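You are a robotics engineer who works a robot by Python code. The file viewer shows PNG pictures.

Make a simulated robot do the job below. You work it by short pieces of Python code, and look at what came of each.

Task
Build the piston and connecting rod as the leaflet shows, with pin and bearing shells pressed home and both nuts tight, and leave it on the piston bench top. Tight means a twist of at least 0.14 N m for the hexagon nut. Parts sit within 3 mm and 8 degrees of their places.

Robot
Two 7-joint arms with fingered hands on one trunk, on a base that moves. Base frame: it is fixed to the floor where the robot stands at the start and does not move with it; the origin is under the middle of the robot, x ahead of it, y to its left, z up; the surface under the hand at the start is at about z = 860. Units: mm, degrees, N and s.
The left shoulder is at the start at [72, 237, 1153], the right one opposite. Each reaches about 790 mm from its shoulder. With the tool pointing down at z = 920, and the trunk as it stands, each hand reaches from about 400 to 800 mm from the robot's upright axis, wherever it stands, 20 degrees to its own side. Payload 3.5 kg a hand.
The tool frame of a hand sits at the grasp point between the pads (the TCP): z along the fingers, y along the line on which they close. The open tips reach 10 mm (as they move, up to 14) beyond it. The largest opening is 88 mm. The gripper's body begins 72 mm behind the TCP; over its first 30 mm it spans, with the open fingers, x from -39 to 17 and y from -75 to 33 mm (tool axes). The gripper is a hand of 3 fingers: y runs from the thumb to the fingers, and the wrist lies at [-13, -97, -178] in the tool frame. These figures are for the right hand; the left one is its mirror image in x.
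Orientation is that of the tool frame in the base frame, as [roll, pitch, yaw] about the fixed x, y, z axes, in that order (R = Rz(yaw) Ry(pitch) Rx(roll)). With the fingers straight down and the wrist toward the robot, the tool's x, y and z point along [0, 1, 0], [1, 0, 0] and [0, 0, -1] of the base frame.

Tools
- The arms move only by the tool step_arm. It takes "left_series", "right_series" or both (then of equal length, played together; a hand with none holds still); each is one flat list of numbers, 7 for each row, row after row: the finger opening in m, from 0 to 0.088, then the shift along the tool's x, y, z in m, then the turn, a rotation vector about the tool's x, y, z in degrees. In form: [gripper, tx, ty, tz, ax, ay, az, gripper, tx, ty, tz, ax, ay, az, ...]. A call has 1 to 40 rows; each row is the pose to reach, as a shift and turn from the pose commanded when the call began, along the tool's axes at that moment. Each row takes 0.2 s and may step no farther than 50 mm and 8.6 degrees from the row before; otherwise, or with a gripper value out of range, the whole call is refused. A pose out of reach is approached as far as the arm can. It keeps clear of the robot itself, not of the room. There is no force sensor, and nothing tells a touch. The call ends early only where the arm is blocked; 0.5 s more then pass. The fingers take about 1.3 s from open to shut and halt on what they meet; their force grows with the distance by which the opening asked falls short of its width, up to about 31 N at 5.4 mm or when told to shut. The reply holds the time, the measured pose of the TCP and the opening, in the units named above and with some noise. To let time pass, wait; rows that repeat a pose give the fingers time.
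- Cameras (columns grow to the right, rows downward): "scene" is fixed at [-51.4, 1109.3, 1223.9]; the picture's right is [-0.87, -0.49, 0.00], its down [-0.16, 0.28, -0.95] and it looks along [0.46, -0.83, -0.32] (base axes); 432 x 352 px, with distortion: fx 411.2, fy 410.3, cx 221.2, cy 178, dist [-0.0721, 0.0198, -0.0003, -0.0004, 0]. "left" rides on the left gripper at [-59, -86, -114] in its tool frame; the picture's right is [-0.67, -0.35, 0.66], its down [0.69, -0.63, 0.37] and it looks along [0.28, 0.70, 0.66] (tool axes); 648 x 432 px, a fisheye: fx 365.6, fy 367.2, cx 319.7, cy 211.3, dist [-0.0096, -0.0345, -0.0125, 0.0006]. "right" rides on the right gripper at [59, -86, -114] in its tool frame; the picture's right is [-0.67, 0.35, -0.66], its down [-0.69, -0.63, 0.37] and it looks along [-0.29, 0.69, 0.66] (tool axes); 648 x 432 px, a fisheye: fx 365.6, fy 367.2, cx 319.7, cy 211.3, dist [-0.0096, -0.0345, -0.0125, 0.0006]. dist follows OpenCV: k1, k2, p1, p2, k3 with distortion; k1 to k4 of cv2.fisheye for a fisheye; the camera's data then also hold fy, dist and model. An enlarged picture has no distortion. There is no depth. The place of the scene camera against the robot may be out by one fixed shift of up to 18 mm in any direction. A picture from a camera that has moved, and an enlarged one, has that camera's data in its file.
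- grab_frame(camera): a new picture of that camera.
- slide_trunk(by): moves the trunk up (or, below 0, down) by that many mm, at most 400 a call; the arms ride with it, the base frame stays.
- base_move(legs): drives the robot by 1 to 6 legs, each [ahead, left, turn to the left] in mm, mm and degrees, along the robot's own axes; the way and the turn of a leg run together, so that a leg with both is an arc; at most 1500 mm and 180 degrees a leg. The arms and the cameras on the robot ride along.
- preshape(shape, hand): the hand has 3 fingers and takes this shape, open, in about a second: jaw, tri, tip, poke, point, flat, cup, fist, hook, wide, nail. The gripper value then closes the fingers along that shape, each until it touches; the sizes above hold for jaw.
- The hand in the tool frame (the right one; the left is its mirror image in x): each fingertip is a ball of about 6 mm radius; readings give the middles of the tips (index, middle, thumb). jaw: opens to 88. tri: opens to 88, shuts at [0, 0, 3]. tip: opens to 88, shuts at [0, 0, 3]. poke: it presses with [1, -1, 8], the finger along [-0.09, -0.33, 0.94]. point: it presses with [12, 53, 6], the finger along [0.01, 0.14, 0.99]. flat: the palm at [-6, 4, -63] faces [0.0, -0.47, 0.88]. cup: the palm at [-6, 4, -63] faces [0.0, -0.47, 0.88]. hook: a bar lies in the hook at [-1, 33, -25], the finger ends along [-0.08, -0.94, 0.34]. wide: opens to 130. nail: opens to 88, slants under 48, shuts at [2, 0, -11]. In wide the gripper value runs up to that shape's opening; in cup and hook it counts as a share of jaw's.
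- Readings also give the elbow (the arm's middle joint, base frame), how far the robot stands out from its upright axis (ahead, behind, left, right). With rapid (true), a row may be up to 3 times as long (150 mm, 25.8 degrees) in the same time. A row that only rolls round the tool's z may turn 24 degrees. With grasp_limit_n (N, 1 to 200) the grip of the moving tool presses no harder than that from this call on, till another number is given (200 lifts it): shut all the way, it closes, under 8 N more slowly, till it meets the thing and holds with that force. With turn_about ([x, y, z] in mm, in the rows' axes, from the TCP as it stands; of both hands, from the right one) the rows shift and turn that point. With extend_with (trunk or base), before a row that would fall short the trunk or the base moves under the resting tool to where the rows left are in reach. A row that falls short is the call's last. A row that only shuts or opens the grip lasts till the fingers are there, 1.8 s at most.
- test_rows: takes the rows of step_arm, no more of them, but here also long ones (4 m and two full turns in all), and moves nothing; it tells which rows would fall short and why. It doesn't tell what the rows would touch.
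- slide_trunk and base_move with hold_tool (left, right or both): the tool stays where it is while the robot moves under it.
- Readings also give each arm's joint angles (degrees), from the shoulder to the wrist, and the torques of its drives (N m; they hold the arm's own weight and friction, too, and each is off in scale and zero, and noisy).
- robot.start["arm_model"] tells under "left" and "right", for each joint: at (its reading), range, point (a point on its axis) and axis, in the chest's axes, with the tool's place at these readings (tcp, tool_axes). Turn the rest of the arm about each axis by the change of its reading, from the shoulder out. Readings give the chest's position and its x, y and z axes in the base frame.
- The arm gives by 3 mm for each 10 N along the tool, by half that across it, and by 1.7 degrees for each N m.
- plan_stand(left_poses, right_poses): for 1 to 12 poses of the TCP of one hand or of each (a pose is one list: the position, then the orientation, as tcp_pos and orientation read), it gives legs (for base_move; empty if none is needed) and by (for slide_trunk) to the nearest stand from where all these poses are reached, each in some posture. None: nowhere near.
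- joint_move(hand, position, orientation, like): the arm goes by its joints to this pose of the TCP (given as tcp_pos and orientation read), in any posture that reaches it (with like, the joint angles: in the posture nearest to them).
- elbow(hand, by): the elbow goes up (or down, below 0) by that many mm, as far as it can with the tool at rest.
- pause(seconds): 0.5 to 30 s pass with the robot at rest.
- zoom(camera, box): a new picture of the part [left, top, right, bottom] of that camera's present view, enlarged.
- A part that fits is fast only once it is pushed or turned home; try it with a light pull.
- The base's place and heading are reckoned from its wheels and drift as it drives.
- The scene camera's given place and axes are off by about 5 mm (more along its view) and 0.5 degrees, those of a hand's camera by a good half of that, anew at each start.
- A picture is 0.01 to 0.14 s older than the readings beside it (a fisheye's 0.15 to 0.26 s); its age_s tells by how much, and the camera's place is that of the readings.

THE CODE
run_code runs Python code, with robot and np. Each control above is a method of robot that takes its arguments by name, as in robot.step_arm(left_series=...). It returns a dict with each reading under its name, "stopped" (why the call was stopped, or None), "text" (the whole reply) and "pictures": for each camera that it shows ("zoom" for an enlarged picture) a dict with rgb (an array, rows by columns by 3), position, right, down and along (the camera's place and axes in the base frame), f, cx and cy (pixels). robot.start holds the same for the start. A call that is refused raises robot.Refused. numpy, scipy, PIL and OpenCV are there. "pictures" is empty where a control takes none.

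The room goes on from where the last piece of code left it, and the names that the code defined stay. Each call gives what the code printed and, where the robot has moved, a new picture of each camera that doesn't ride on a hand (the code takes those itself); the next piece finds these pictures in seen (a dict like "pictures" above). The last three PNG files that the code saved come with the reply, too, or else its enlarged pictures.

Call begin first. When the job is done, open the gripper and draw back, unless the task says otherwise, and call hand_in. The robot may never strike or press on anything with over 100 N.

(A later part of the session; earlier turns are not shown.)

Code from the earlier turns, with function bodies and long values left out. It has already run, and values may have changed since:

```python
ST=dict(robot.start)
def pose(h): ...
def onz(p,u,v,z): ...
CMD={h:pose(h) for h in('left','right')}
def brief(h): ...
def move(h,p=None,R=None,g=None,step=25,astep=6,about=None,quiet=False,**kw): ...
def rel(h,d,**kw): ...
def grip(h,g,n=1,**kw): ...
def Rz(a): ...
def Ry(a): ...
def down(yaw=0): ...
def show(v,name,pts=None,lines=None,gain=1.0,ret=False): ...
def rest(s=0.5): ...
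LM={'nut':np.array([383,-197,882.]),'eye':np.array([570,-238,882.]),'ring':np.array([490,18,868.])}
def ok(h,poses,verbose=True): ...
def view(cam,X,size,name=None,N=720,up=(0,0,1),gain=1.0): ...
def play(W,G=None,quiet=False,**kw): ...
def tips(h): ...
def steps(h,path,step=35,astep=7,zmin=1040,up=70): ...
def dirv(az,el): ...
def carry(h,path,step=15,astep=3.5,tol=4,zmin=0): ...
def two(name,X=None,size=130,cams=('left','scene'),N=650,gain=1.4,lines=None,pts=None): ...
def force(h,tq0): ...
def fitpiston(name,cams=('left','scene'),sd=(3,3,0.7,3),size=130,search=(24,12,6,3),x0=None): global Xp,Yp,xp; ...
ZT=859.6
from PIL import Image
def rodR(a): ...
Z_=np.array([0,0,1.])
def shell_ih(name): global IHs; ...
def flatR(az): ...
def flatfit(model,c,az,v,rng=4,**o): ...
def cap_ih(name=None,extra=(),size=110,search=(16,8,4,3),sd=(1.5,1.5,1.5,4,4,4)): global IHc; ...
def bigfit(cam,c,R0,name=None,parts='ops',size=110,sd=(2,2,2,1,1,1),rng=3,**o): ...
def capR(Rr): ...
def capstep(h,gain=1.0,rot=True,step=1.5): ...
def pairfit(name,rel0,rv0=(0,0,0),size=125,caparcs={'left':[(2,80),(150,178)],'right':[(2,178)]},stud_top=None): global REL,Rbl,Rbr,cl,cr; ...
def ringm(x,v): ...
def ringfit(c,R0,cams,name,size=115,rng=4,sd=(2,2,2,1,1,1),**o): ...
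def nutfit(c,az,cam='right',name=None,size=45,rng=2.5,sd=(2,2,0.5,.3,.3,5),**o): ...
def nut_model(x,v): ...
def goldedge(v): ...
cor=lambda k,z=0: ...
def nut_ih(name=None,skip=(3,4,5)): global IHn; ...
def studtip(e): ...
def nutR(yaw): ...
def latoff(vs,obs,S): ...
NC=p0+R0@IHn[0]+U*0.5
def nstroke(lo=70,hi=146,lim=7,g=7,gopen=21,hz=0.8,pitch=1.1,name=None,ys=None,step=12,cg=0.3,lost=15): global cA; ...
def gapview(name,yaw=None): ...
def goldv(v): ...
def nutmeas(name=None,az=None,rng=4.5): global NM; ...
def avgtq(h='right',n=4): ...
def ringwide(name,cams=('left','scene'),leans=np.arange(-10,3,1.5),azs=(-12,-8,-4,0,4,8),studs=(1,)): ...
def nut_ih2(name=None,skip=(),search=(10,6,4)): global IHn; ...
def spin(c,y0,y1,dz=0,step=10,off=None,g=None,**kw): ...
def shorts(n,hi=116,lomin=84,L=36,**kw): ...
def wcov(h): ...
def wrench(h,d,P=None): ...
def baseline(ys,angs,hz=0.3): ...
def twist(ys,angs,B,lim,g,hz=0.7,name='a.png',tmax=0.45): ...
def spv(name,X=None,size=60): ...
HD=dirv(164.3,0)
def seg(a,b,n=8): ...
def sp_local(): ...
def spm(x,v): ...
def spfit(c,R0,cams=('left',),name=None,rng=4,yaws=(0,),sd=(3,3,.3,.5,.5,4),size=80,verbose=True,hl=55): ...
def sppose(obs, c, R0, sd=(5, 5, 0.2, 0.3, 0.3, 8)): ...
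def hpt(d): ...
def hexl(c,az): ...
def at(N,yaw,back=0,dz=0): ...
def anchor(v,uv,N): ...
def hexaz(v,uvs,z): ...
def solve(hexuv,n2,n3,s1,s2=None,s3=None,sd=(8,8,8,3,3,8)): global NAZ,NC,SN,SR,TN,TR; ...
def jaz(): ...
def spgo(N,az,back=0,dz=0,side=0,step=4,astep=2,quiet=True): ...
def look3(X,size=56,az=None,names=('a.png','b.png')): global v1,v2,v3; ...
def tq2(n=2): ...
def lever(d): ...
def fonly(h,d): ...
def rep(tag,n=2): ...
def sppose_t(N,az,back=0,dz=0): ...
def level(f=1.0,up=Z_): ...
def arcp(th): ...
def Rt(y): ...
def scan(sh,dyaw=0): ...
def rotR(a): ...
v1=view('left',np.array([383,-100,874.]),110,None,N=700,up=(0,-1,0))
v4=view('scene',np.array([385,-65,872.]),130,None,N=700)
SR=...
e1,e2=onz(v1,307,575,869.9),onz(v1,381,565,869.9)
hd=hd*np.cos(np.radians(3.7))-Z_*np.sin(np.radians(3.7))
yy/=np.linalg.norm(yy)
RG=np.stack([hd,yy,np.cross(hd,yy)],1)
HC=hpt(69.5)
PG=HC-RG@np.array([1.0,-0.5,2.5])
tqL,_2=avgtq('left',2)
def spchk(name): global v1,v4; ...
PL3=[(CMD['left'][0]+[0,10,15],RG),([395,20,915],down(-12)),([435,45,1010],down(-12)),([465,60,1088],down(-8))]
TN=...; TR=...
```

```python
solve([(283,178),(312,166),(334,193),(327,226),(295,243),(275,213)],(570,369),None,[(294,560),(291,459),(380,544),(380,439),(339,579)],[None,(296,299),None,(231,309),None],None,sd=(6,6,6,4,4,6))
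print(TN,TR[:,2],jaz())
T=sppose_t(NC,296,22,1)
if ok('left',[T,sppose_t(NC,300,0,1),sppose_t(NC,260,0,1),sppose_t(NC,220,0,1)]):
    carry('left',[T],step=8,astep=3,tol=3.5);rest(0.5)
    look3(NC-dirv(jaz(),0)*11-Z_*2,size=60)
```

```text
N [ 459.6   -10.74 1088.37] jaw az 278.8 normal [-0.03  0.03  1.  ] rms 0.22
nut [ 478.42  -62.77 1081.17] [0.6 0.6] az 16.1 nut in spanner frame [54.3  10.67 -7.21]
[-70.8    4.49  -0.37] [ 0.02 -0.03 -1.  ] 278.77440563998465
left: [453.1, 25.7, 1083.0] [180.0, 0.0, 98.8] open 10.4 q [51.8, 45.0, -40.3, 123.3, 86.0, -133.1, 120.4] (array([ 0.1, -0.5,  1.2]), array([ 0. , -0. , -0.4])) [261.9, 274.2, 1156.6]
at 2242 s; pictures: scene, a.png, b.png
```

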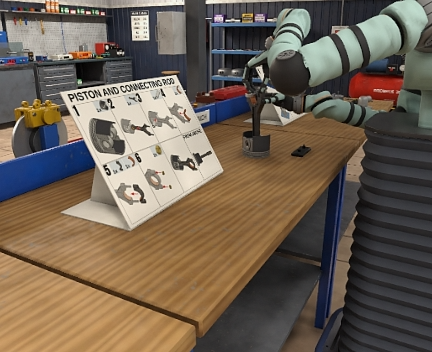

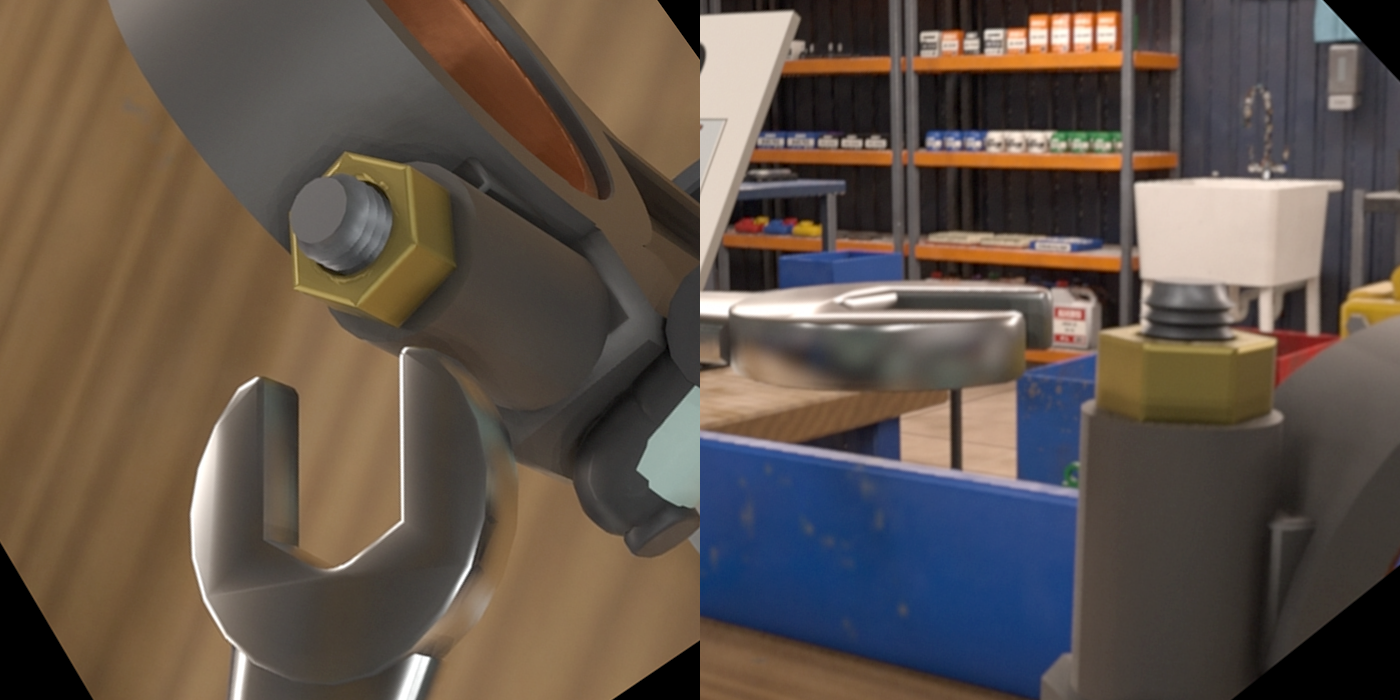

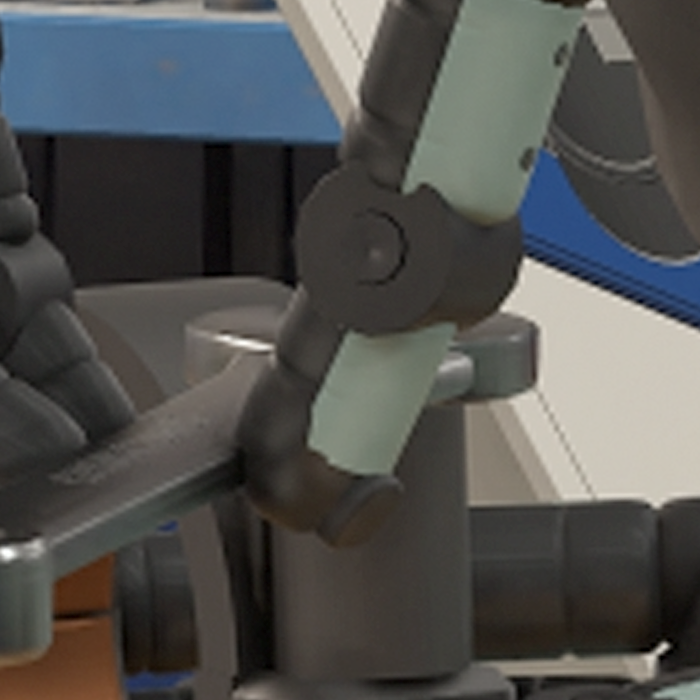

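```python
solve([(346,155),(409,167),(414,248),(357,306),(295,289),(291,213)],(486,335),None,[(265,540),(260,377),(402,522),(403,349),(334,569)],[None,(347,288),None,(321,312),None],None,sd=(6,6,6,3,3,6))
A0=jaz()+(NAZ-jaz()+30)%60-30;print(A0)
if ok('left',[sppose_t(NC,A0,17,0.6),sppose_t(NC,A0,0,0.6),sppose_t(NC,A0-40,0,0.6)]):
    spgo(NC,A0,back=17,dz=0.6);rest(0.5);print(brief('left'))
    look3(NC-dirv(jaz(),0)*9-Z_*2)
```

```text
N [ 468.1   -42.47 1082.79] jaw az 295.8 normal [-0.03  0.03  1.  ] rms 0.15
nut [ 477.74  -63.23 1080.44] [0.7 0.7] az 1.0 nut in spanner frame [22.88 -0.35 -2.35]
301.04099177421267
left: [447.0, 18.9, 1080.5] [-179.8, 0.1, 104.2] open 10.4 q [55.1, 44.6, -44.7, 123.4, 90.3, -138.5, 132.9]
at 2243 s; pictures: scene, a.png, b.png
```

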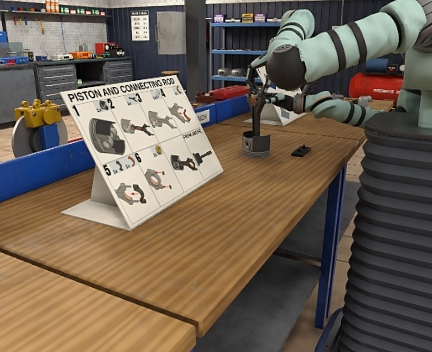

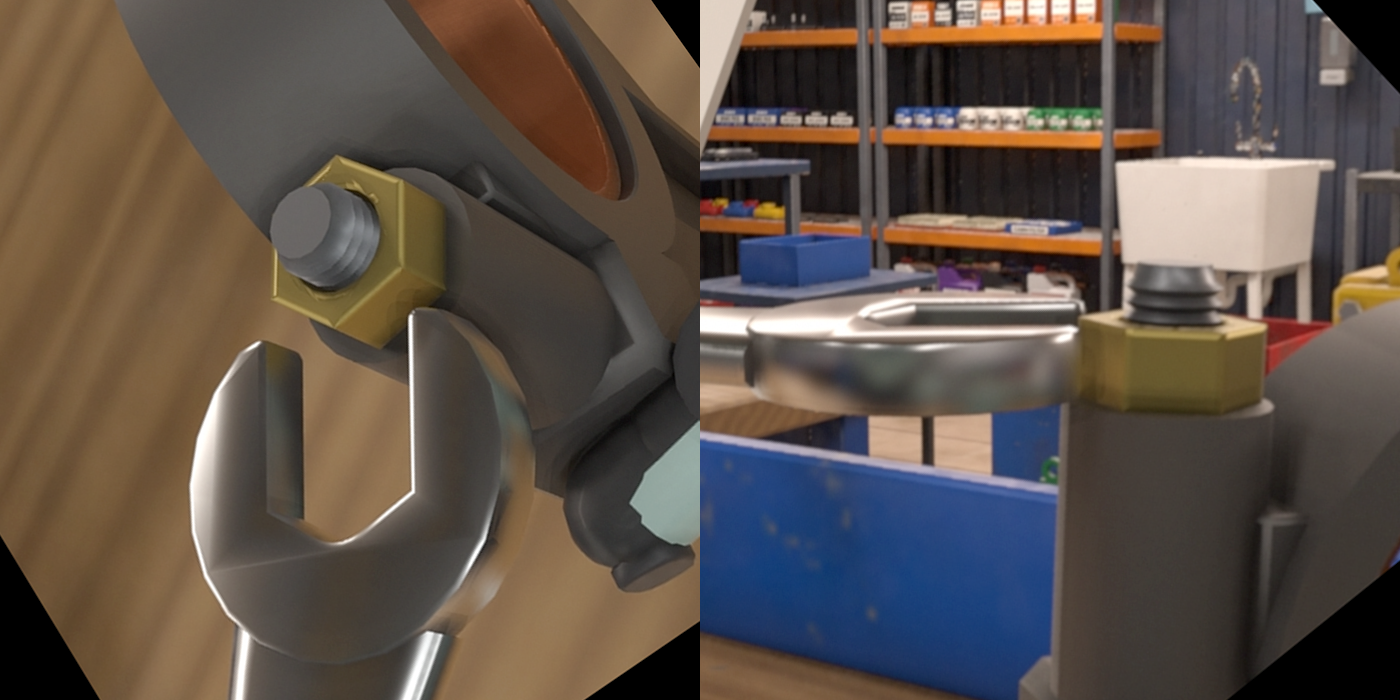

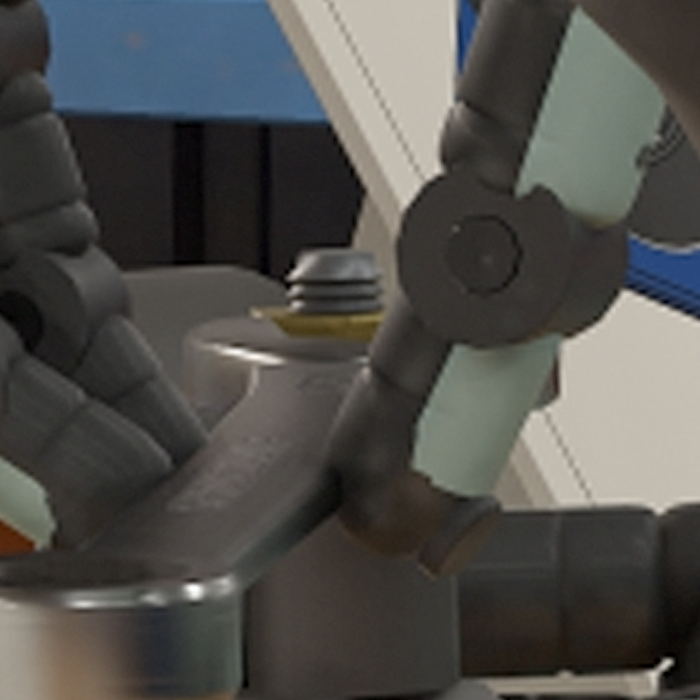

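```python
tqL=np.array(ST['left_joint torques'])
for b in (8,1.0):
    spgo(NC,A0,back=b,dz=1.0,step=2);rest(0.5);print(b,force('left',tqL),ST['left_opening'])
look3(NC-dirv(jaz(),0)*3-Z_*2)
```

```text
8 [ 0.63 -0.89 -0.4 ] 10.5
1.0 [ 0.39 -0.83 -0.12] 10.5
at 2247 s; pictures: scene, a.png, b.png
```

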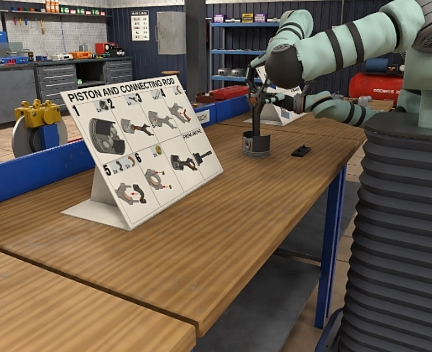

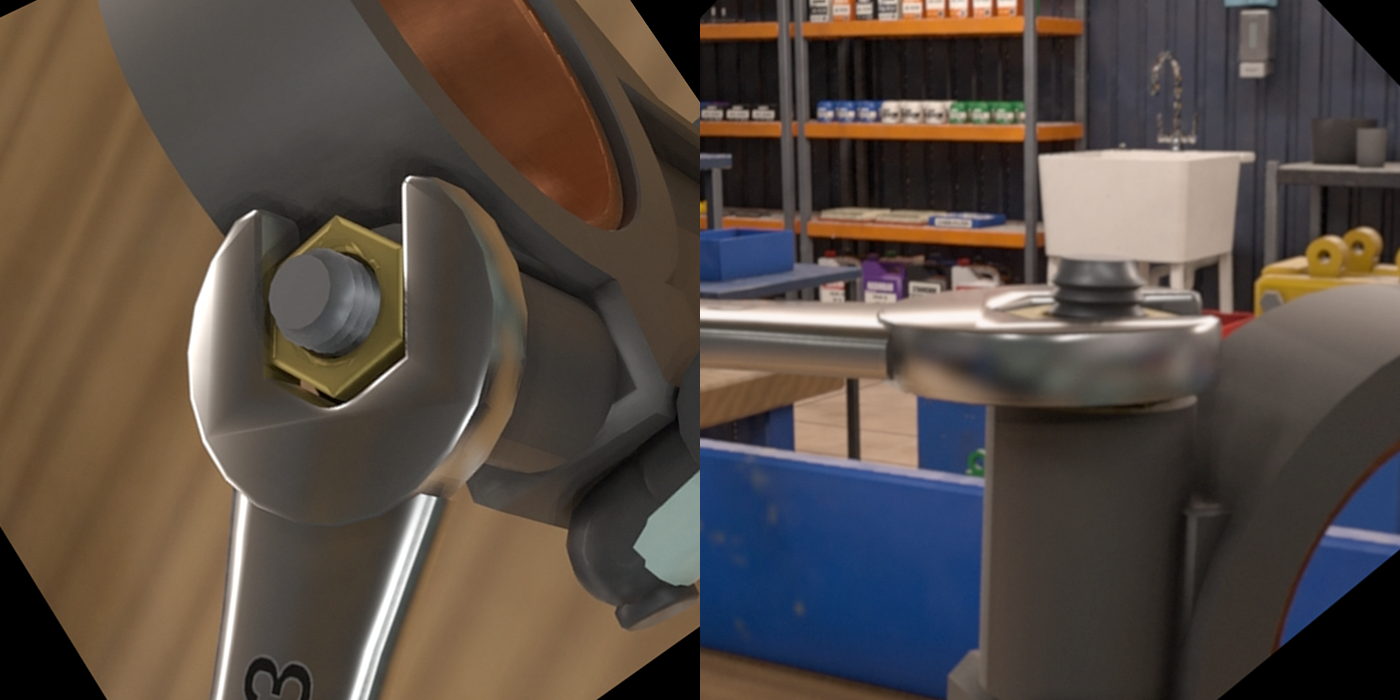

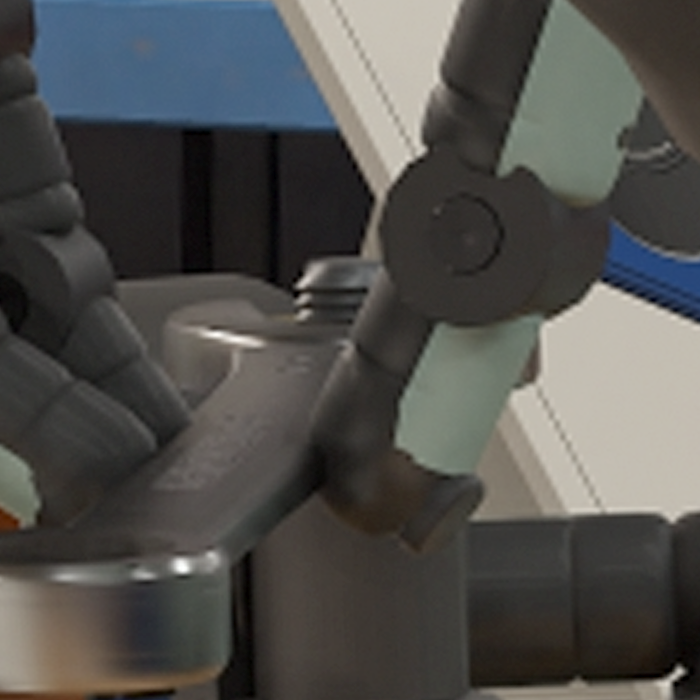

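```python
TL0,TR0=tq2(3)
def stroke(angles,lim=3.8,n=2,back=1.0,dz=0.9):
    for a in angles:
        if not ok('left',[sppose_t(NC,A0-a,back,dz)]): return None
        spgo(NC,A0-a,back=back,dz=dz,step=4,astep=2.5);ta,tb=rep(a,n)
        if abs(fonly('right',tb-TR0)@dirv(jaz()-286,0))>lim or ST['left_opening']<7: break
    return a,ta,tb
res=stroke((15,30,45))
look3(NC-dirv(jaz(),0)*3-Z_*2)
```

```text
15 L F [ 0.3 -0.8  0.1] tang 0.3 M -0.02 | R F [-0.4  0.6  1. ] tang -0.4 open 10.5 85.2 [ 0.12  0.07 -0.02  0.23  0.01  0.25  0.03]
30 L F [ 0.  -0.6  0.5] tang 0.2 M -0.01 | R F [-1.2  0.7  1.1] tang -1.3 open 10.6 85.2 [ 0.24  0.63 -0.18  0.35  0.04  0.36 -0.02]
45 L F [ 0.2 -1.1  1.4] tang 0.7 M -0.04 | R F [-1.3  0.9  0.4] tang -1.6 open 10.6 85.3 [ 0.82  0.68 -0.04  0.35  0.15  0.57  0.  ]
at 2257 s; pictures: scene, a.png, b.png
```

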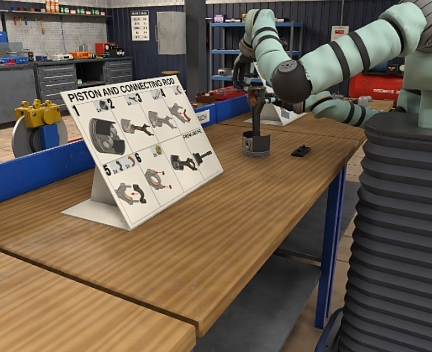

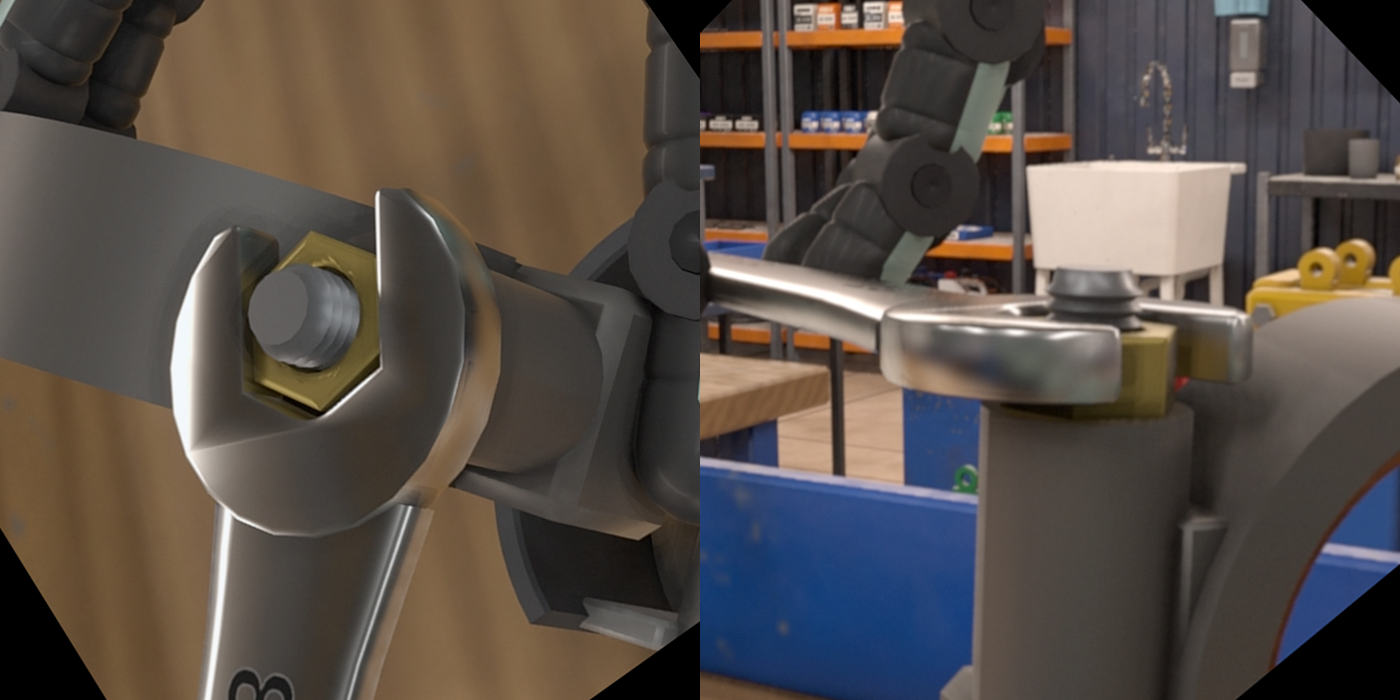

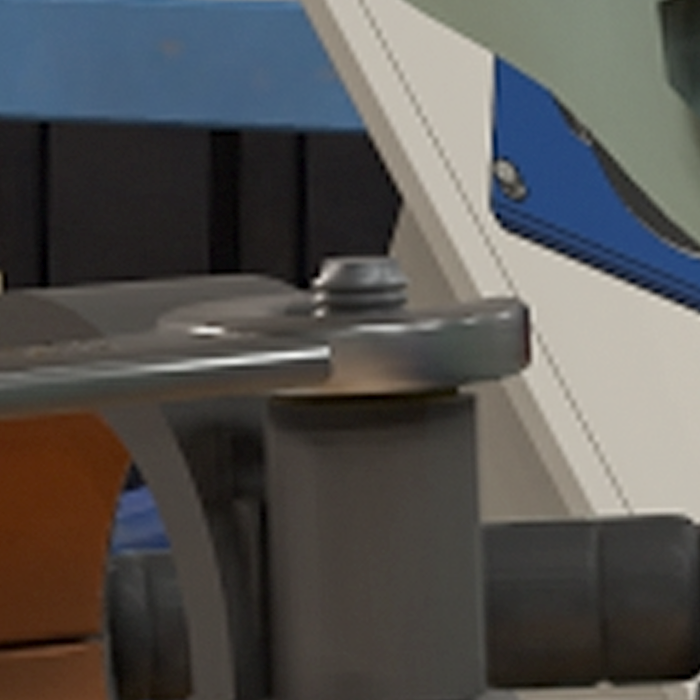

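```python
res=stroke((60,70,79),dz=0.5)
look3(NC-dirv(jaz(),0)*3-Z_*2,size=64)
```

```text
60 L F [-0.7 -2.4  2.9] tang 1.2 M -0.08 | R F [-0.8  2.5  0.3] tang -2.3 open 10.6 85.6 [ 1.78  0.04 -0.19  0.97  0.54  0.9   0.  ]
70 L F [-1.2 -2.9  3.5] tang 1.7 M -0.11 | R F [-1.   3.   0.4] tang -3.0 open 10.2 85.6 [ 2.21 -0.22 -0.43  1.29  0.78  1.02  0.02]
79 L F [-1.  -3.8  4.2] tang 3.0 M -0.19 | R F [-1.3  3.9  0.5] tang -4.1 open 10.2 85.7 [ 2.95 -0.75 -0.52  1.55  0.96  1.15  0.01]
at 2263 s; pictures: scene, a.png, b.png
```

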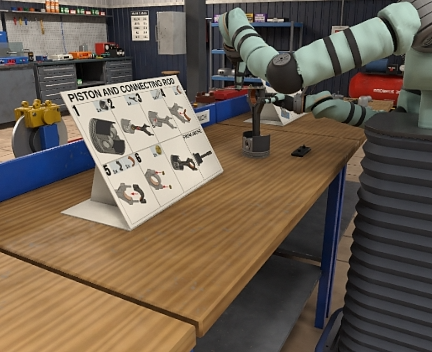

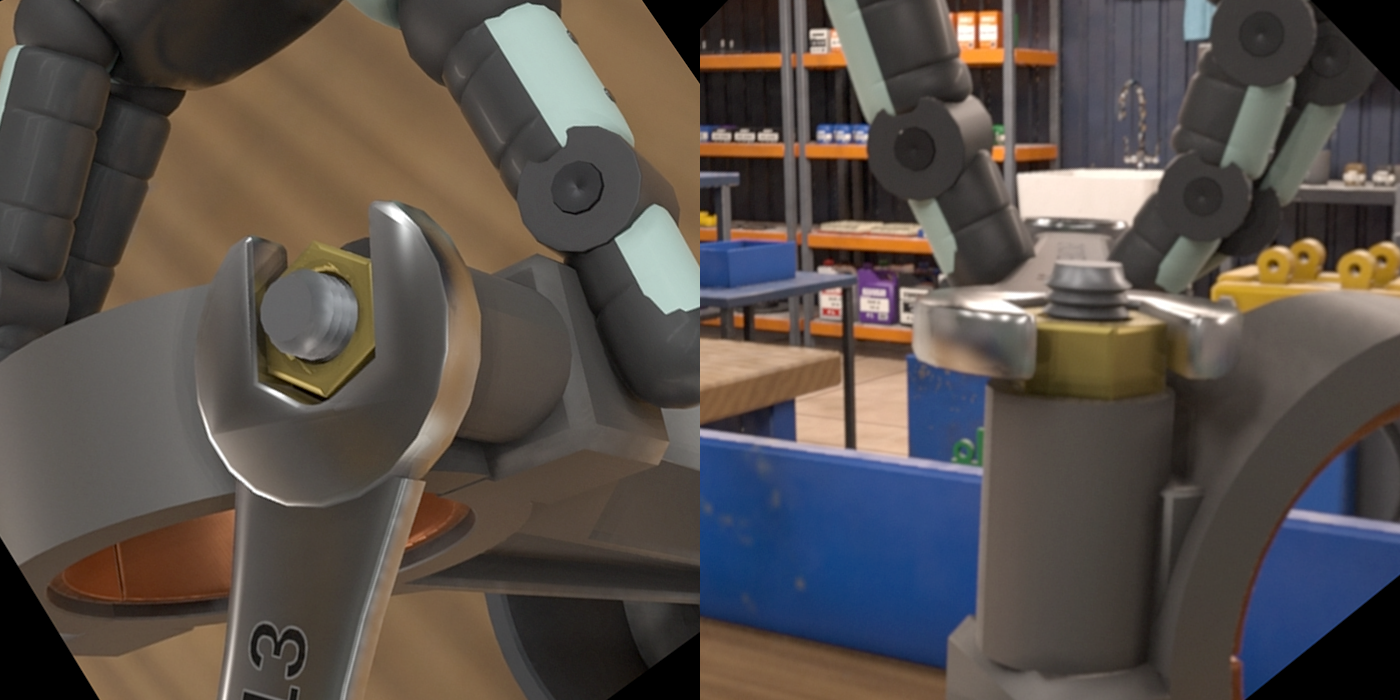

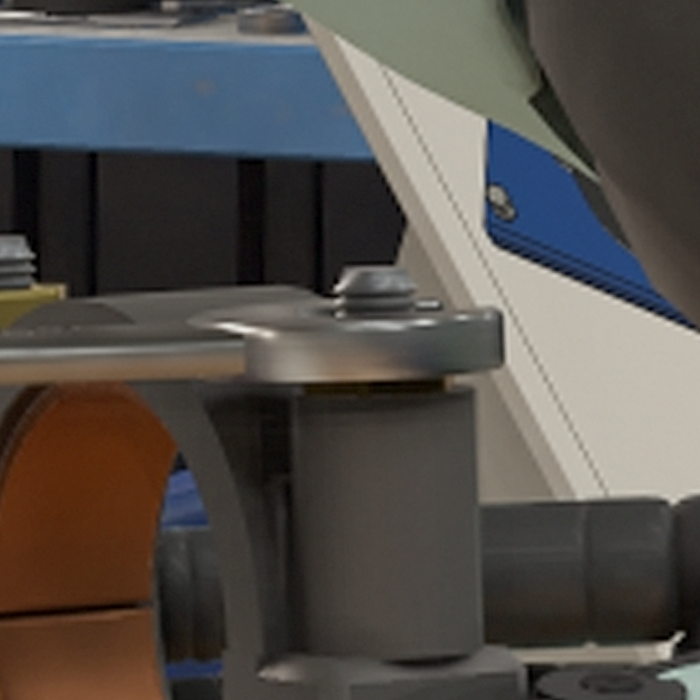

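```python
a,ta,tb=stroke((83,),dz=0.5,n=3)
spgo(NC,A0-75.5,back=1.0,dz=0.5,step=3,astep=2.5);tc,td=rep('released',2)
spgo(NC,A0-75.5,back=26,dz=1.0,step=4);te,tf=rep('off',3)
tdir=dirv(A0-83-286,0);print('right loaded-free',fonly('right',tb-tf)@tdir,'left loaded-released',fonly('left',ta-tc)@tdir,'lever',np.linalg.norm(TN[:2]))
look3(NC-dirv(jaz(),0)*11-Z_*2,size=64)
vs=two('c.png',np.array([499,-83,1045.]),150,cams=('left','scene'),N=700,gain=1.5,pts=tips('right'))
```

```text
83 L F [-1.8 -4.   4.2] tang 3.0 M -0.19 | R F [-0.4  4.   0.4] tang -3.9 open 9.9 85.7 [ 2.93 -1.02 -0.82  1.77  1.12  1.12  0.02]
released L F [-2.7 -0.7  3.8] tang -0.7 M 0.05 | R F [1.  0.2 0.6] tang 0.4 open 9.7 85.7 [ 2.1   0.45 -0.73  1.2   0.72  0.55  0.01]
off L F [-2.1 -0.3  4.2] tang -0.8 M 0.09 | R F [ 0.3 -0.   0.5] tang 0.2 open 11.0 85.7 [ 2.28  1.13 -0.79  1.18  0.63  0.56 -0.01]
right loaded-free -4.033513780666229 left loaded-released 3.2605189460258663 lever 70.28094660752708
at 2271 s; pictures: scene, a.png, b.png, c.png
```

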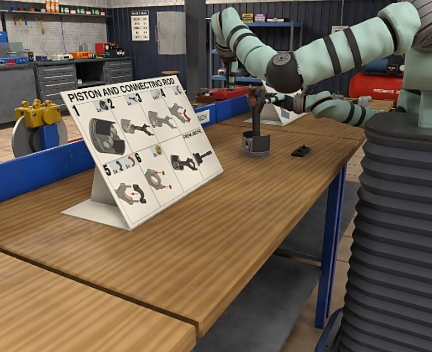

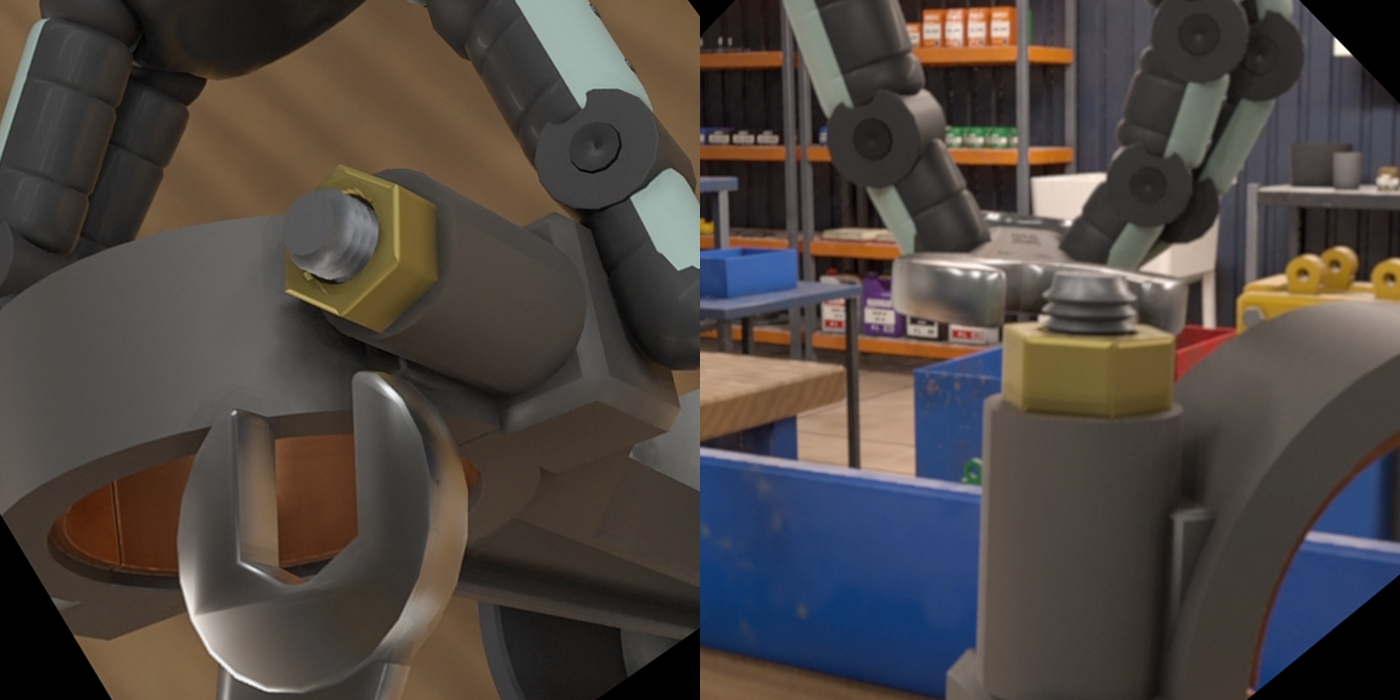

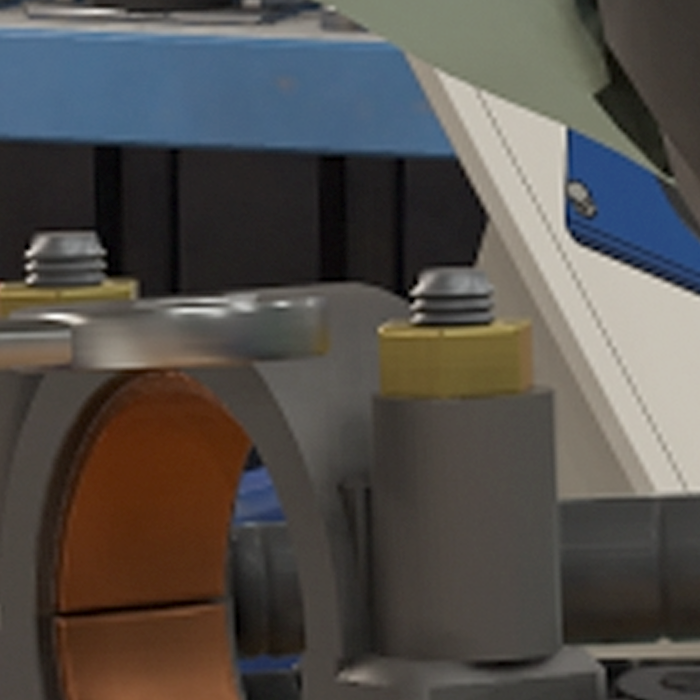

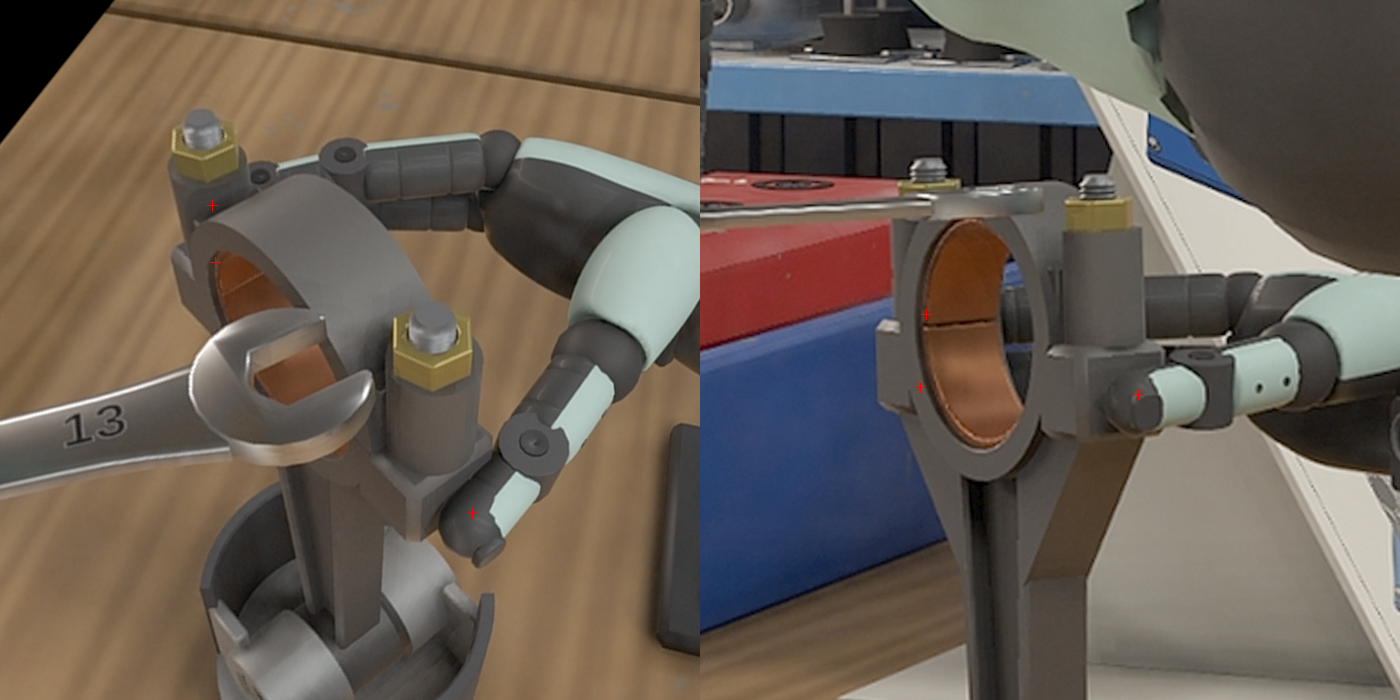

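```python
print(hexaz(v1,[(340,166),(395,185),(398,262),(343,317),(286,293),(285,214)],NC[2]))
N0=np.array([341.4,20.0,868.])
Pb=[sppose_t(NC,jaz(),45,12),(np.array([480,45,1080.]),sppose_t(N0,211)[1]),sppose_t(N0+[10,8,100],196),sppose_t(N0+[0,0,22],194.3)]
if ok('left',Pb):
    print(carry('left',Pb,step=16,astep=3.5,tol=3.5));rest(0.5)
    v1=view('left',N0+[15,0,20],90,None,N=700,up=(-1,0,0));v4=view('scene',np.array([420,18,880.]),190,None,N=700)
    Image.fromarray(np.hstack([show(v,None,gain=1.5,ret=True) for v in(v1,v4)])).save('a.png')
```

```text
(np.float64(46.48152384587319), array([ 478.09,  -62.37, 1080.44]))
left: [568.2, 4.5, 1092.5] [179.9, 0.1, 28.6] open 11.0 q [58.5, 33.9, -25.0, 77.4, 101.4, -99.0, 4.4] (array([-0.6, -1.8,  1.1]), array([-0.1,  0. , -0.4])) [296.8, 222.2, 1167.0]
left: [480.4, 45.1, 1080.2] [-180.0, 0.0, 14.2] open 10.4 q [46.8, 44.7, -22.6, 96.6, 116.3, -104.3, -0.2] (array([0.4, 0.1, 0.2]), array([ 0. ,  0. , -0.2])) [245.9, 282.5, 1146.8]
left: [421.0, 30.7, 967.2] [179.9, -0.1, -0.9] open 9.4 q [31.7, 37.8, -23.2, 100.1, 110.8, -103.9, -18.7] (array([-0.6, -0.5,  0.2]), array([-0.1, -0.1, -0.3])) [196.3, 271.9, 1072.7]
left: [411.9, 19.6, 890.7] [179.7, 0.1, -2.3] open 9.6 q [25.7, 30.8, -24.0, 92.8, 101.5, -99.5, -30.7] (array([ 0.2, -1.5,  1.7]), array([-0.3,  0.1, -0. ])) [172.3, 242.7, 1040.1]
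True
at 2279 s; pictures: scene, a.png
```

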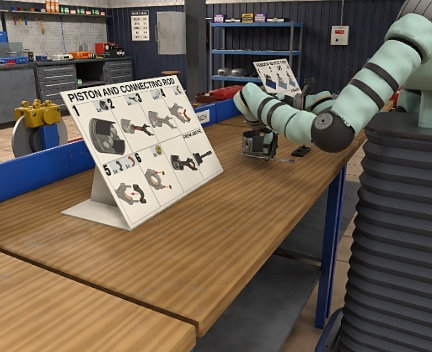

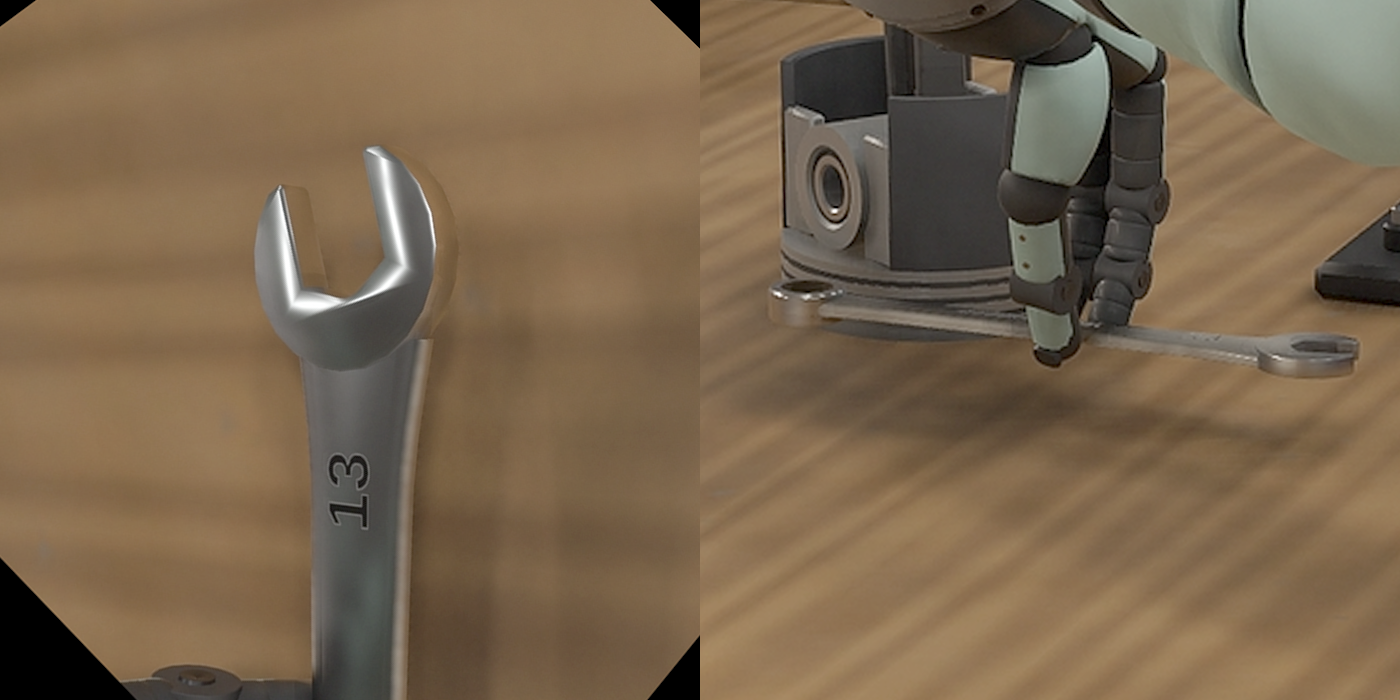

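```python
p=CMD['left'][0].copy();p[1]+=0.5
move('left',[p[0],p[1],874],step=5,quiet=True);tqL,_2=avgtq('left',1)
for z in (871,869.5,868.5):
    move('left',[p[0],p[1],z],step=2,quiet=True);rest(0.5);F=force('left',tqL);print(z,F)
    if F[2]<-2: break
play({'left':[CMD['left']]*4},{'left':[0.014,0.017,0.021,0.027]},quiet=True,grasp_limit_n=200)
rel('left',[0,0,20],step=7,quiet=True);rel('left',[0,5,50],step=20,quiet=True);rest(0.5)
v1=view('left',np.array([352,16,865.]),70,None,N=700,up=(-1,0,0));vsA=view('scene',np.array([420,16,864.]),190,None,N=700)
Image.fromarray(np.hstack([show(v,None,gain=1.5,ret=True,pts=[LM['ring'],[341.4,20,865]]) for v in(v1,vsA)])).save('a.png')
vs=two('c.png',np.array([499,-83,1045.]),150,cams=('right',),N=700,gain=1.5,pts=tips('right'))
```

```text
871 [-0.08 -0.48 -0.22]
869.5 [ 0.36 -0.74 -0.83]
868.5 [-0.1  -0.75 -0.88]
at 2288 s; pictures: scene, a.png, c.png
```

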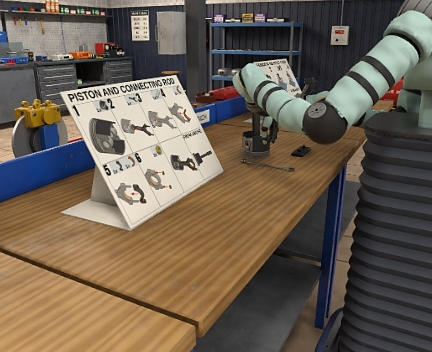

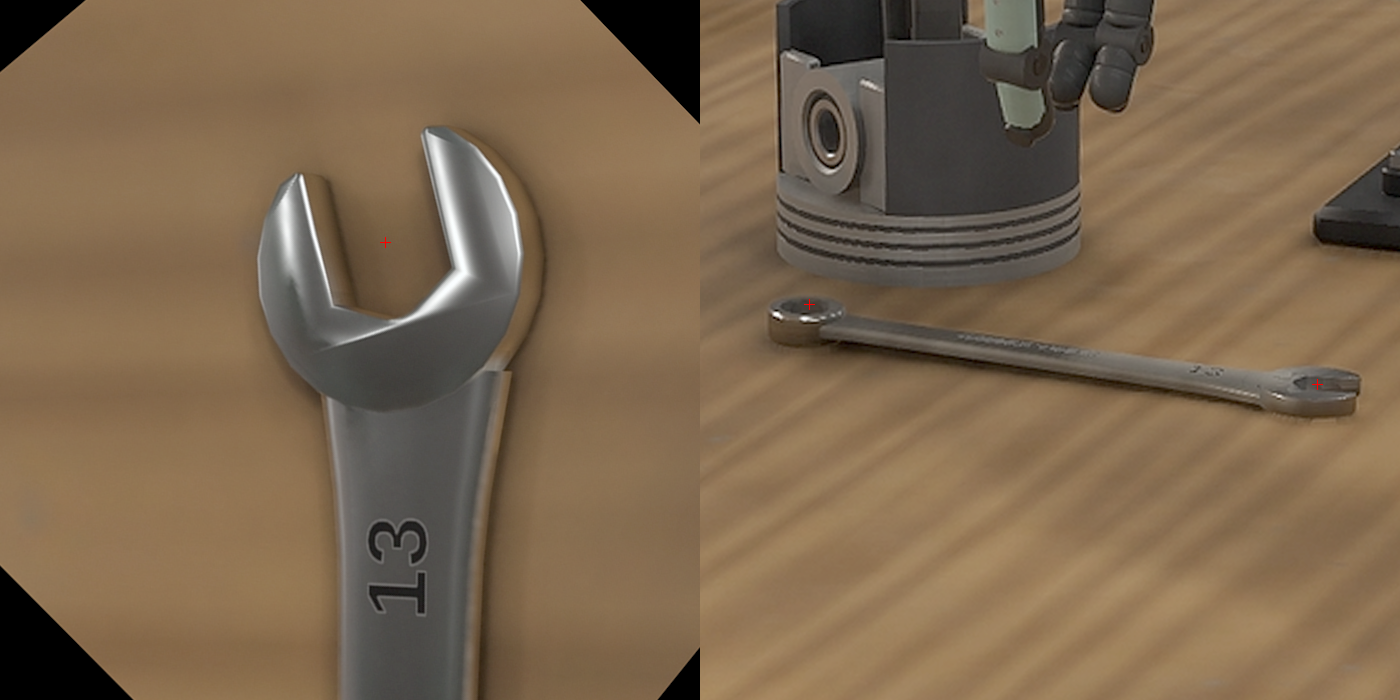

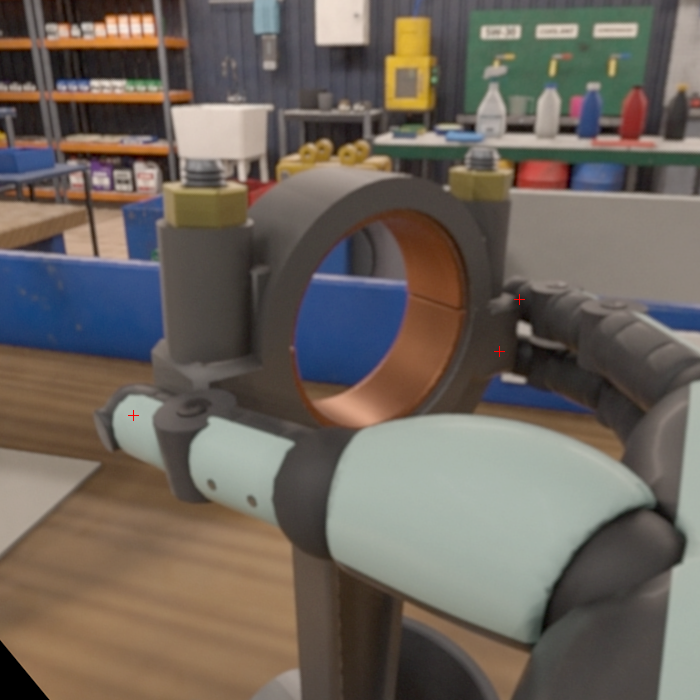

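```python
P7=[([410,60,1020],down(-60)),([420,70,1080],down(-25))]
if ok('left',P7): steps('left',P7,step=25,zmin=0)
PRr=[rotR(13),rotR(26),rotR(37)]
if ok('right',PRr): print(carry('right',PRr,step=12,astep=4,tol=6))
grip('right',93,n=2,quiet=True);rest(0.5)
c=np.array([500,-84,1045.])
vs=two('a.png',c,150,cams=('left','scene'),N=700,gain=1.5,pts=tips('right'));print(tips('right'))
vs=fitpiston('b.png',cams=('left','right'),x0=np.array([501,-87,900,92.]))
c_,R_b,vs=ringfit(np.array([500,-83,1049.]),rodR(0),('left','right'),'c.png',studs=(),sd=(3,3,2,3,3,3));print(R_b,CMD['right'])
```

```text
left: [410.7, 59.4, 1022.2] [179.8, 0.0, 29.8] open 26.6 q [25.9, 45.9, -16.3, 118.1, 98.3, -97.3, 14.1] (array([ 0.7, -0.6,  2.2]), array([-0.2, -0.1, -0.2])) [162.4, 309.5, 1083.6]
left: [421.0, 69.9, 1081.0] [179.5, 0.1, 64.8] open 26.6 q [33.4, 53.0, -19.8, 128.9, 86.8, -105.2, 63.4] (array([ 1. , -0.1,  1. ]), array([-0.3, -0.4, -0.2])) [184.6, 326.2, 1128.8]
right: [501.4, -83.0, 1041.2] [38.6, -89.9, -152.4] open 86.1 q [18.7, 11.4, -37.8, 98.8, -26.6, -24.4, 146.5] (array([ 1.2, -1.2,  1.9]), array([ 0. , -0.1, -0.1])) [133.0, -404.8, 985.9]
right: [500.8, -83.4, 1040.6] [30.1, -89.8, -131.3] open 86.1 q [26.9, 22.3, -43.6, 95.9, -17.4, -12.9, 146.5] (array([ 1.3, -1.8,  1.3]), array([ 0.2, -0.1, -0.5])) [174.0, -454.4, 1021.4]
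right: [500.5, -83.5, 1040.3] [70.8, -89.8, -161.0] open 86.2 q [34.6, 28.7, -49.5, 90.4, -14.2, 1.2, 146.5] (array([ 1.7, -1.9,  1. ]), array([ 0.1, -0.2, -0.5])) [205.6, -475.5, 1051.4]
True
[[ 553.59  -83.12 1044.67]
 [ 553.22  -80.1  1029.77]
 [ 449.99  -81.48 1041.25]]
fit [500.53 -82.88 900.2   92.74] inl 0.76
('left', 'right') big [ 500.27  -83.2  1051.73] rot [-0.16 -1.75  3.01] score 2.03
[[ 0.05  1.   -0.05]
 [ 0.03  0.04  1.  ]
 [ 1.   -0.05 -0.03]] (array([ 498.84,  -81.61, 1039.3 ]), array([[-0.  ,  1.  , -0.01],
       [-0.  ,  0.01,  1.  ],
       [ 1.  , -0.  , -0.  ]]))
at 2296 s; pictures: scene, a.png, b.png, c.png
```

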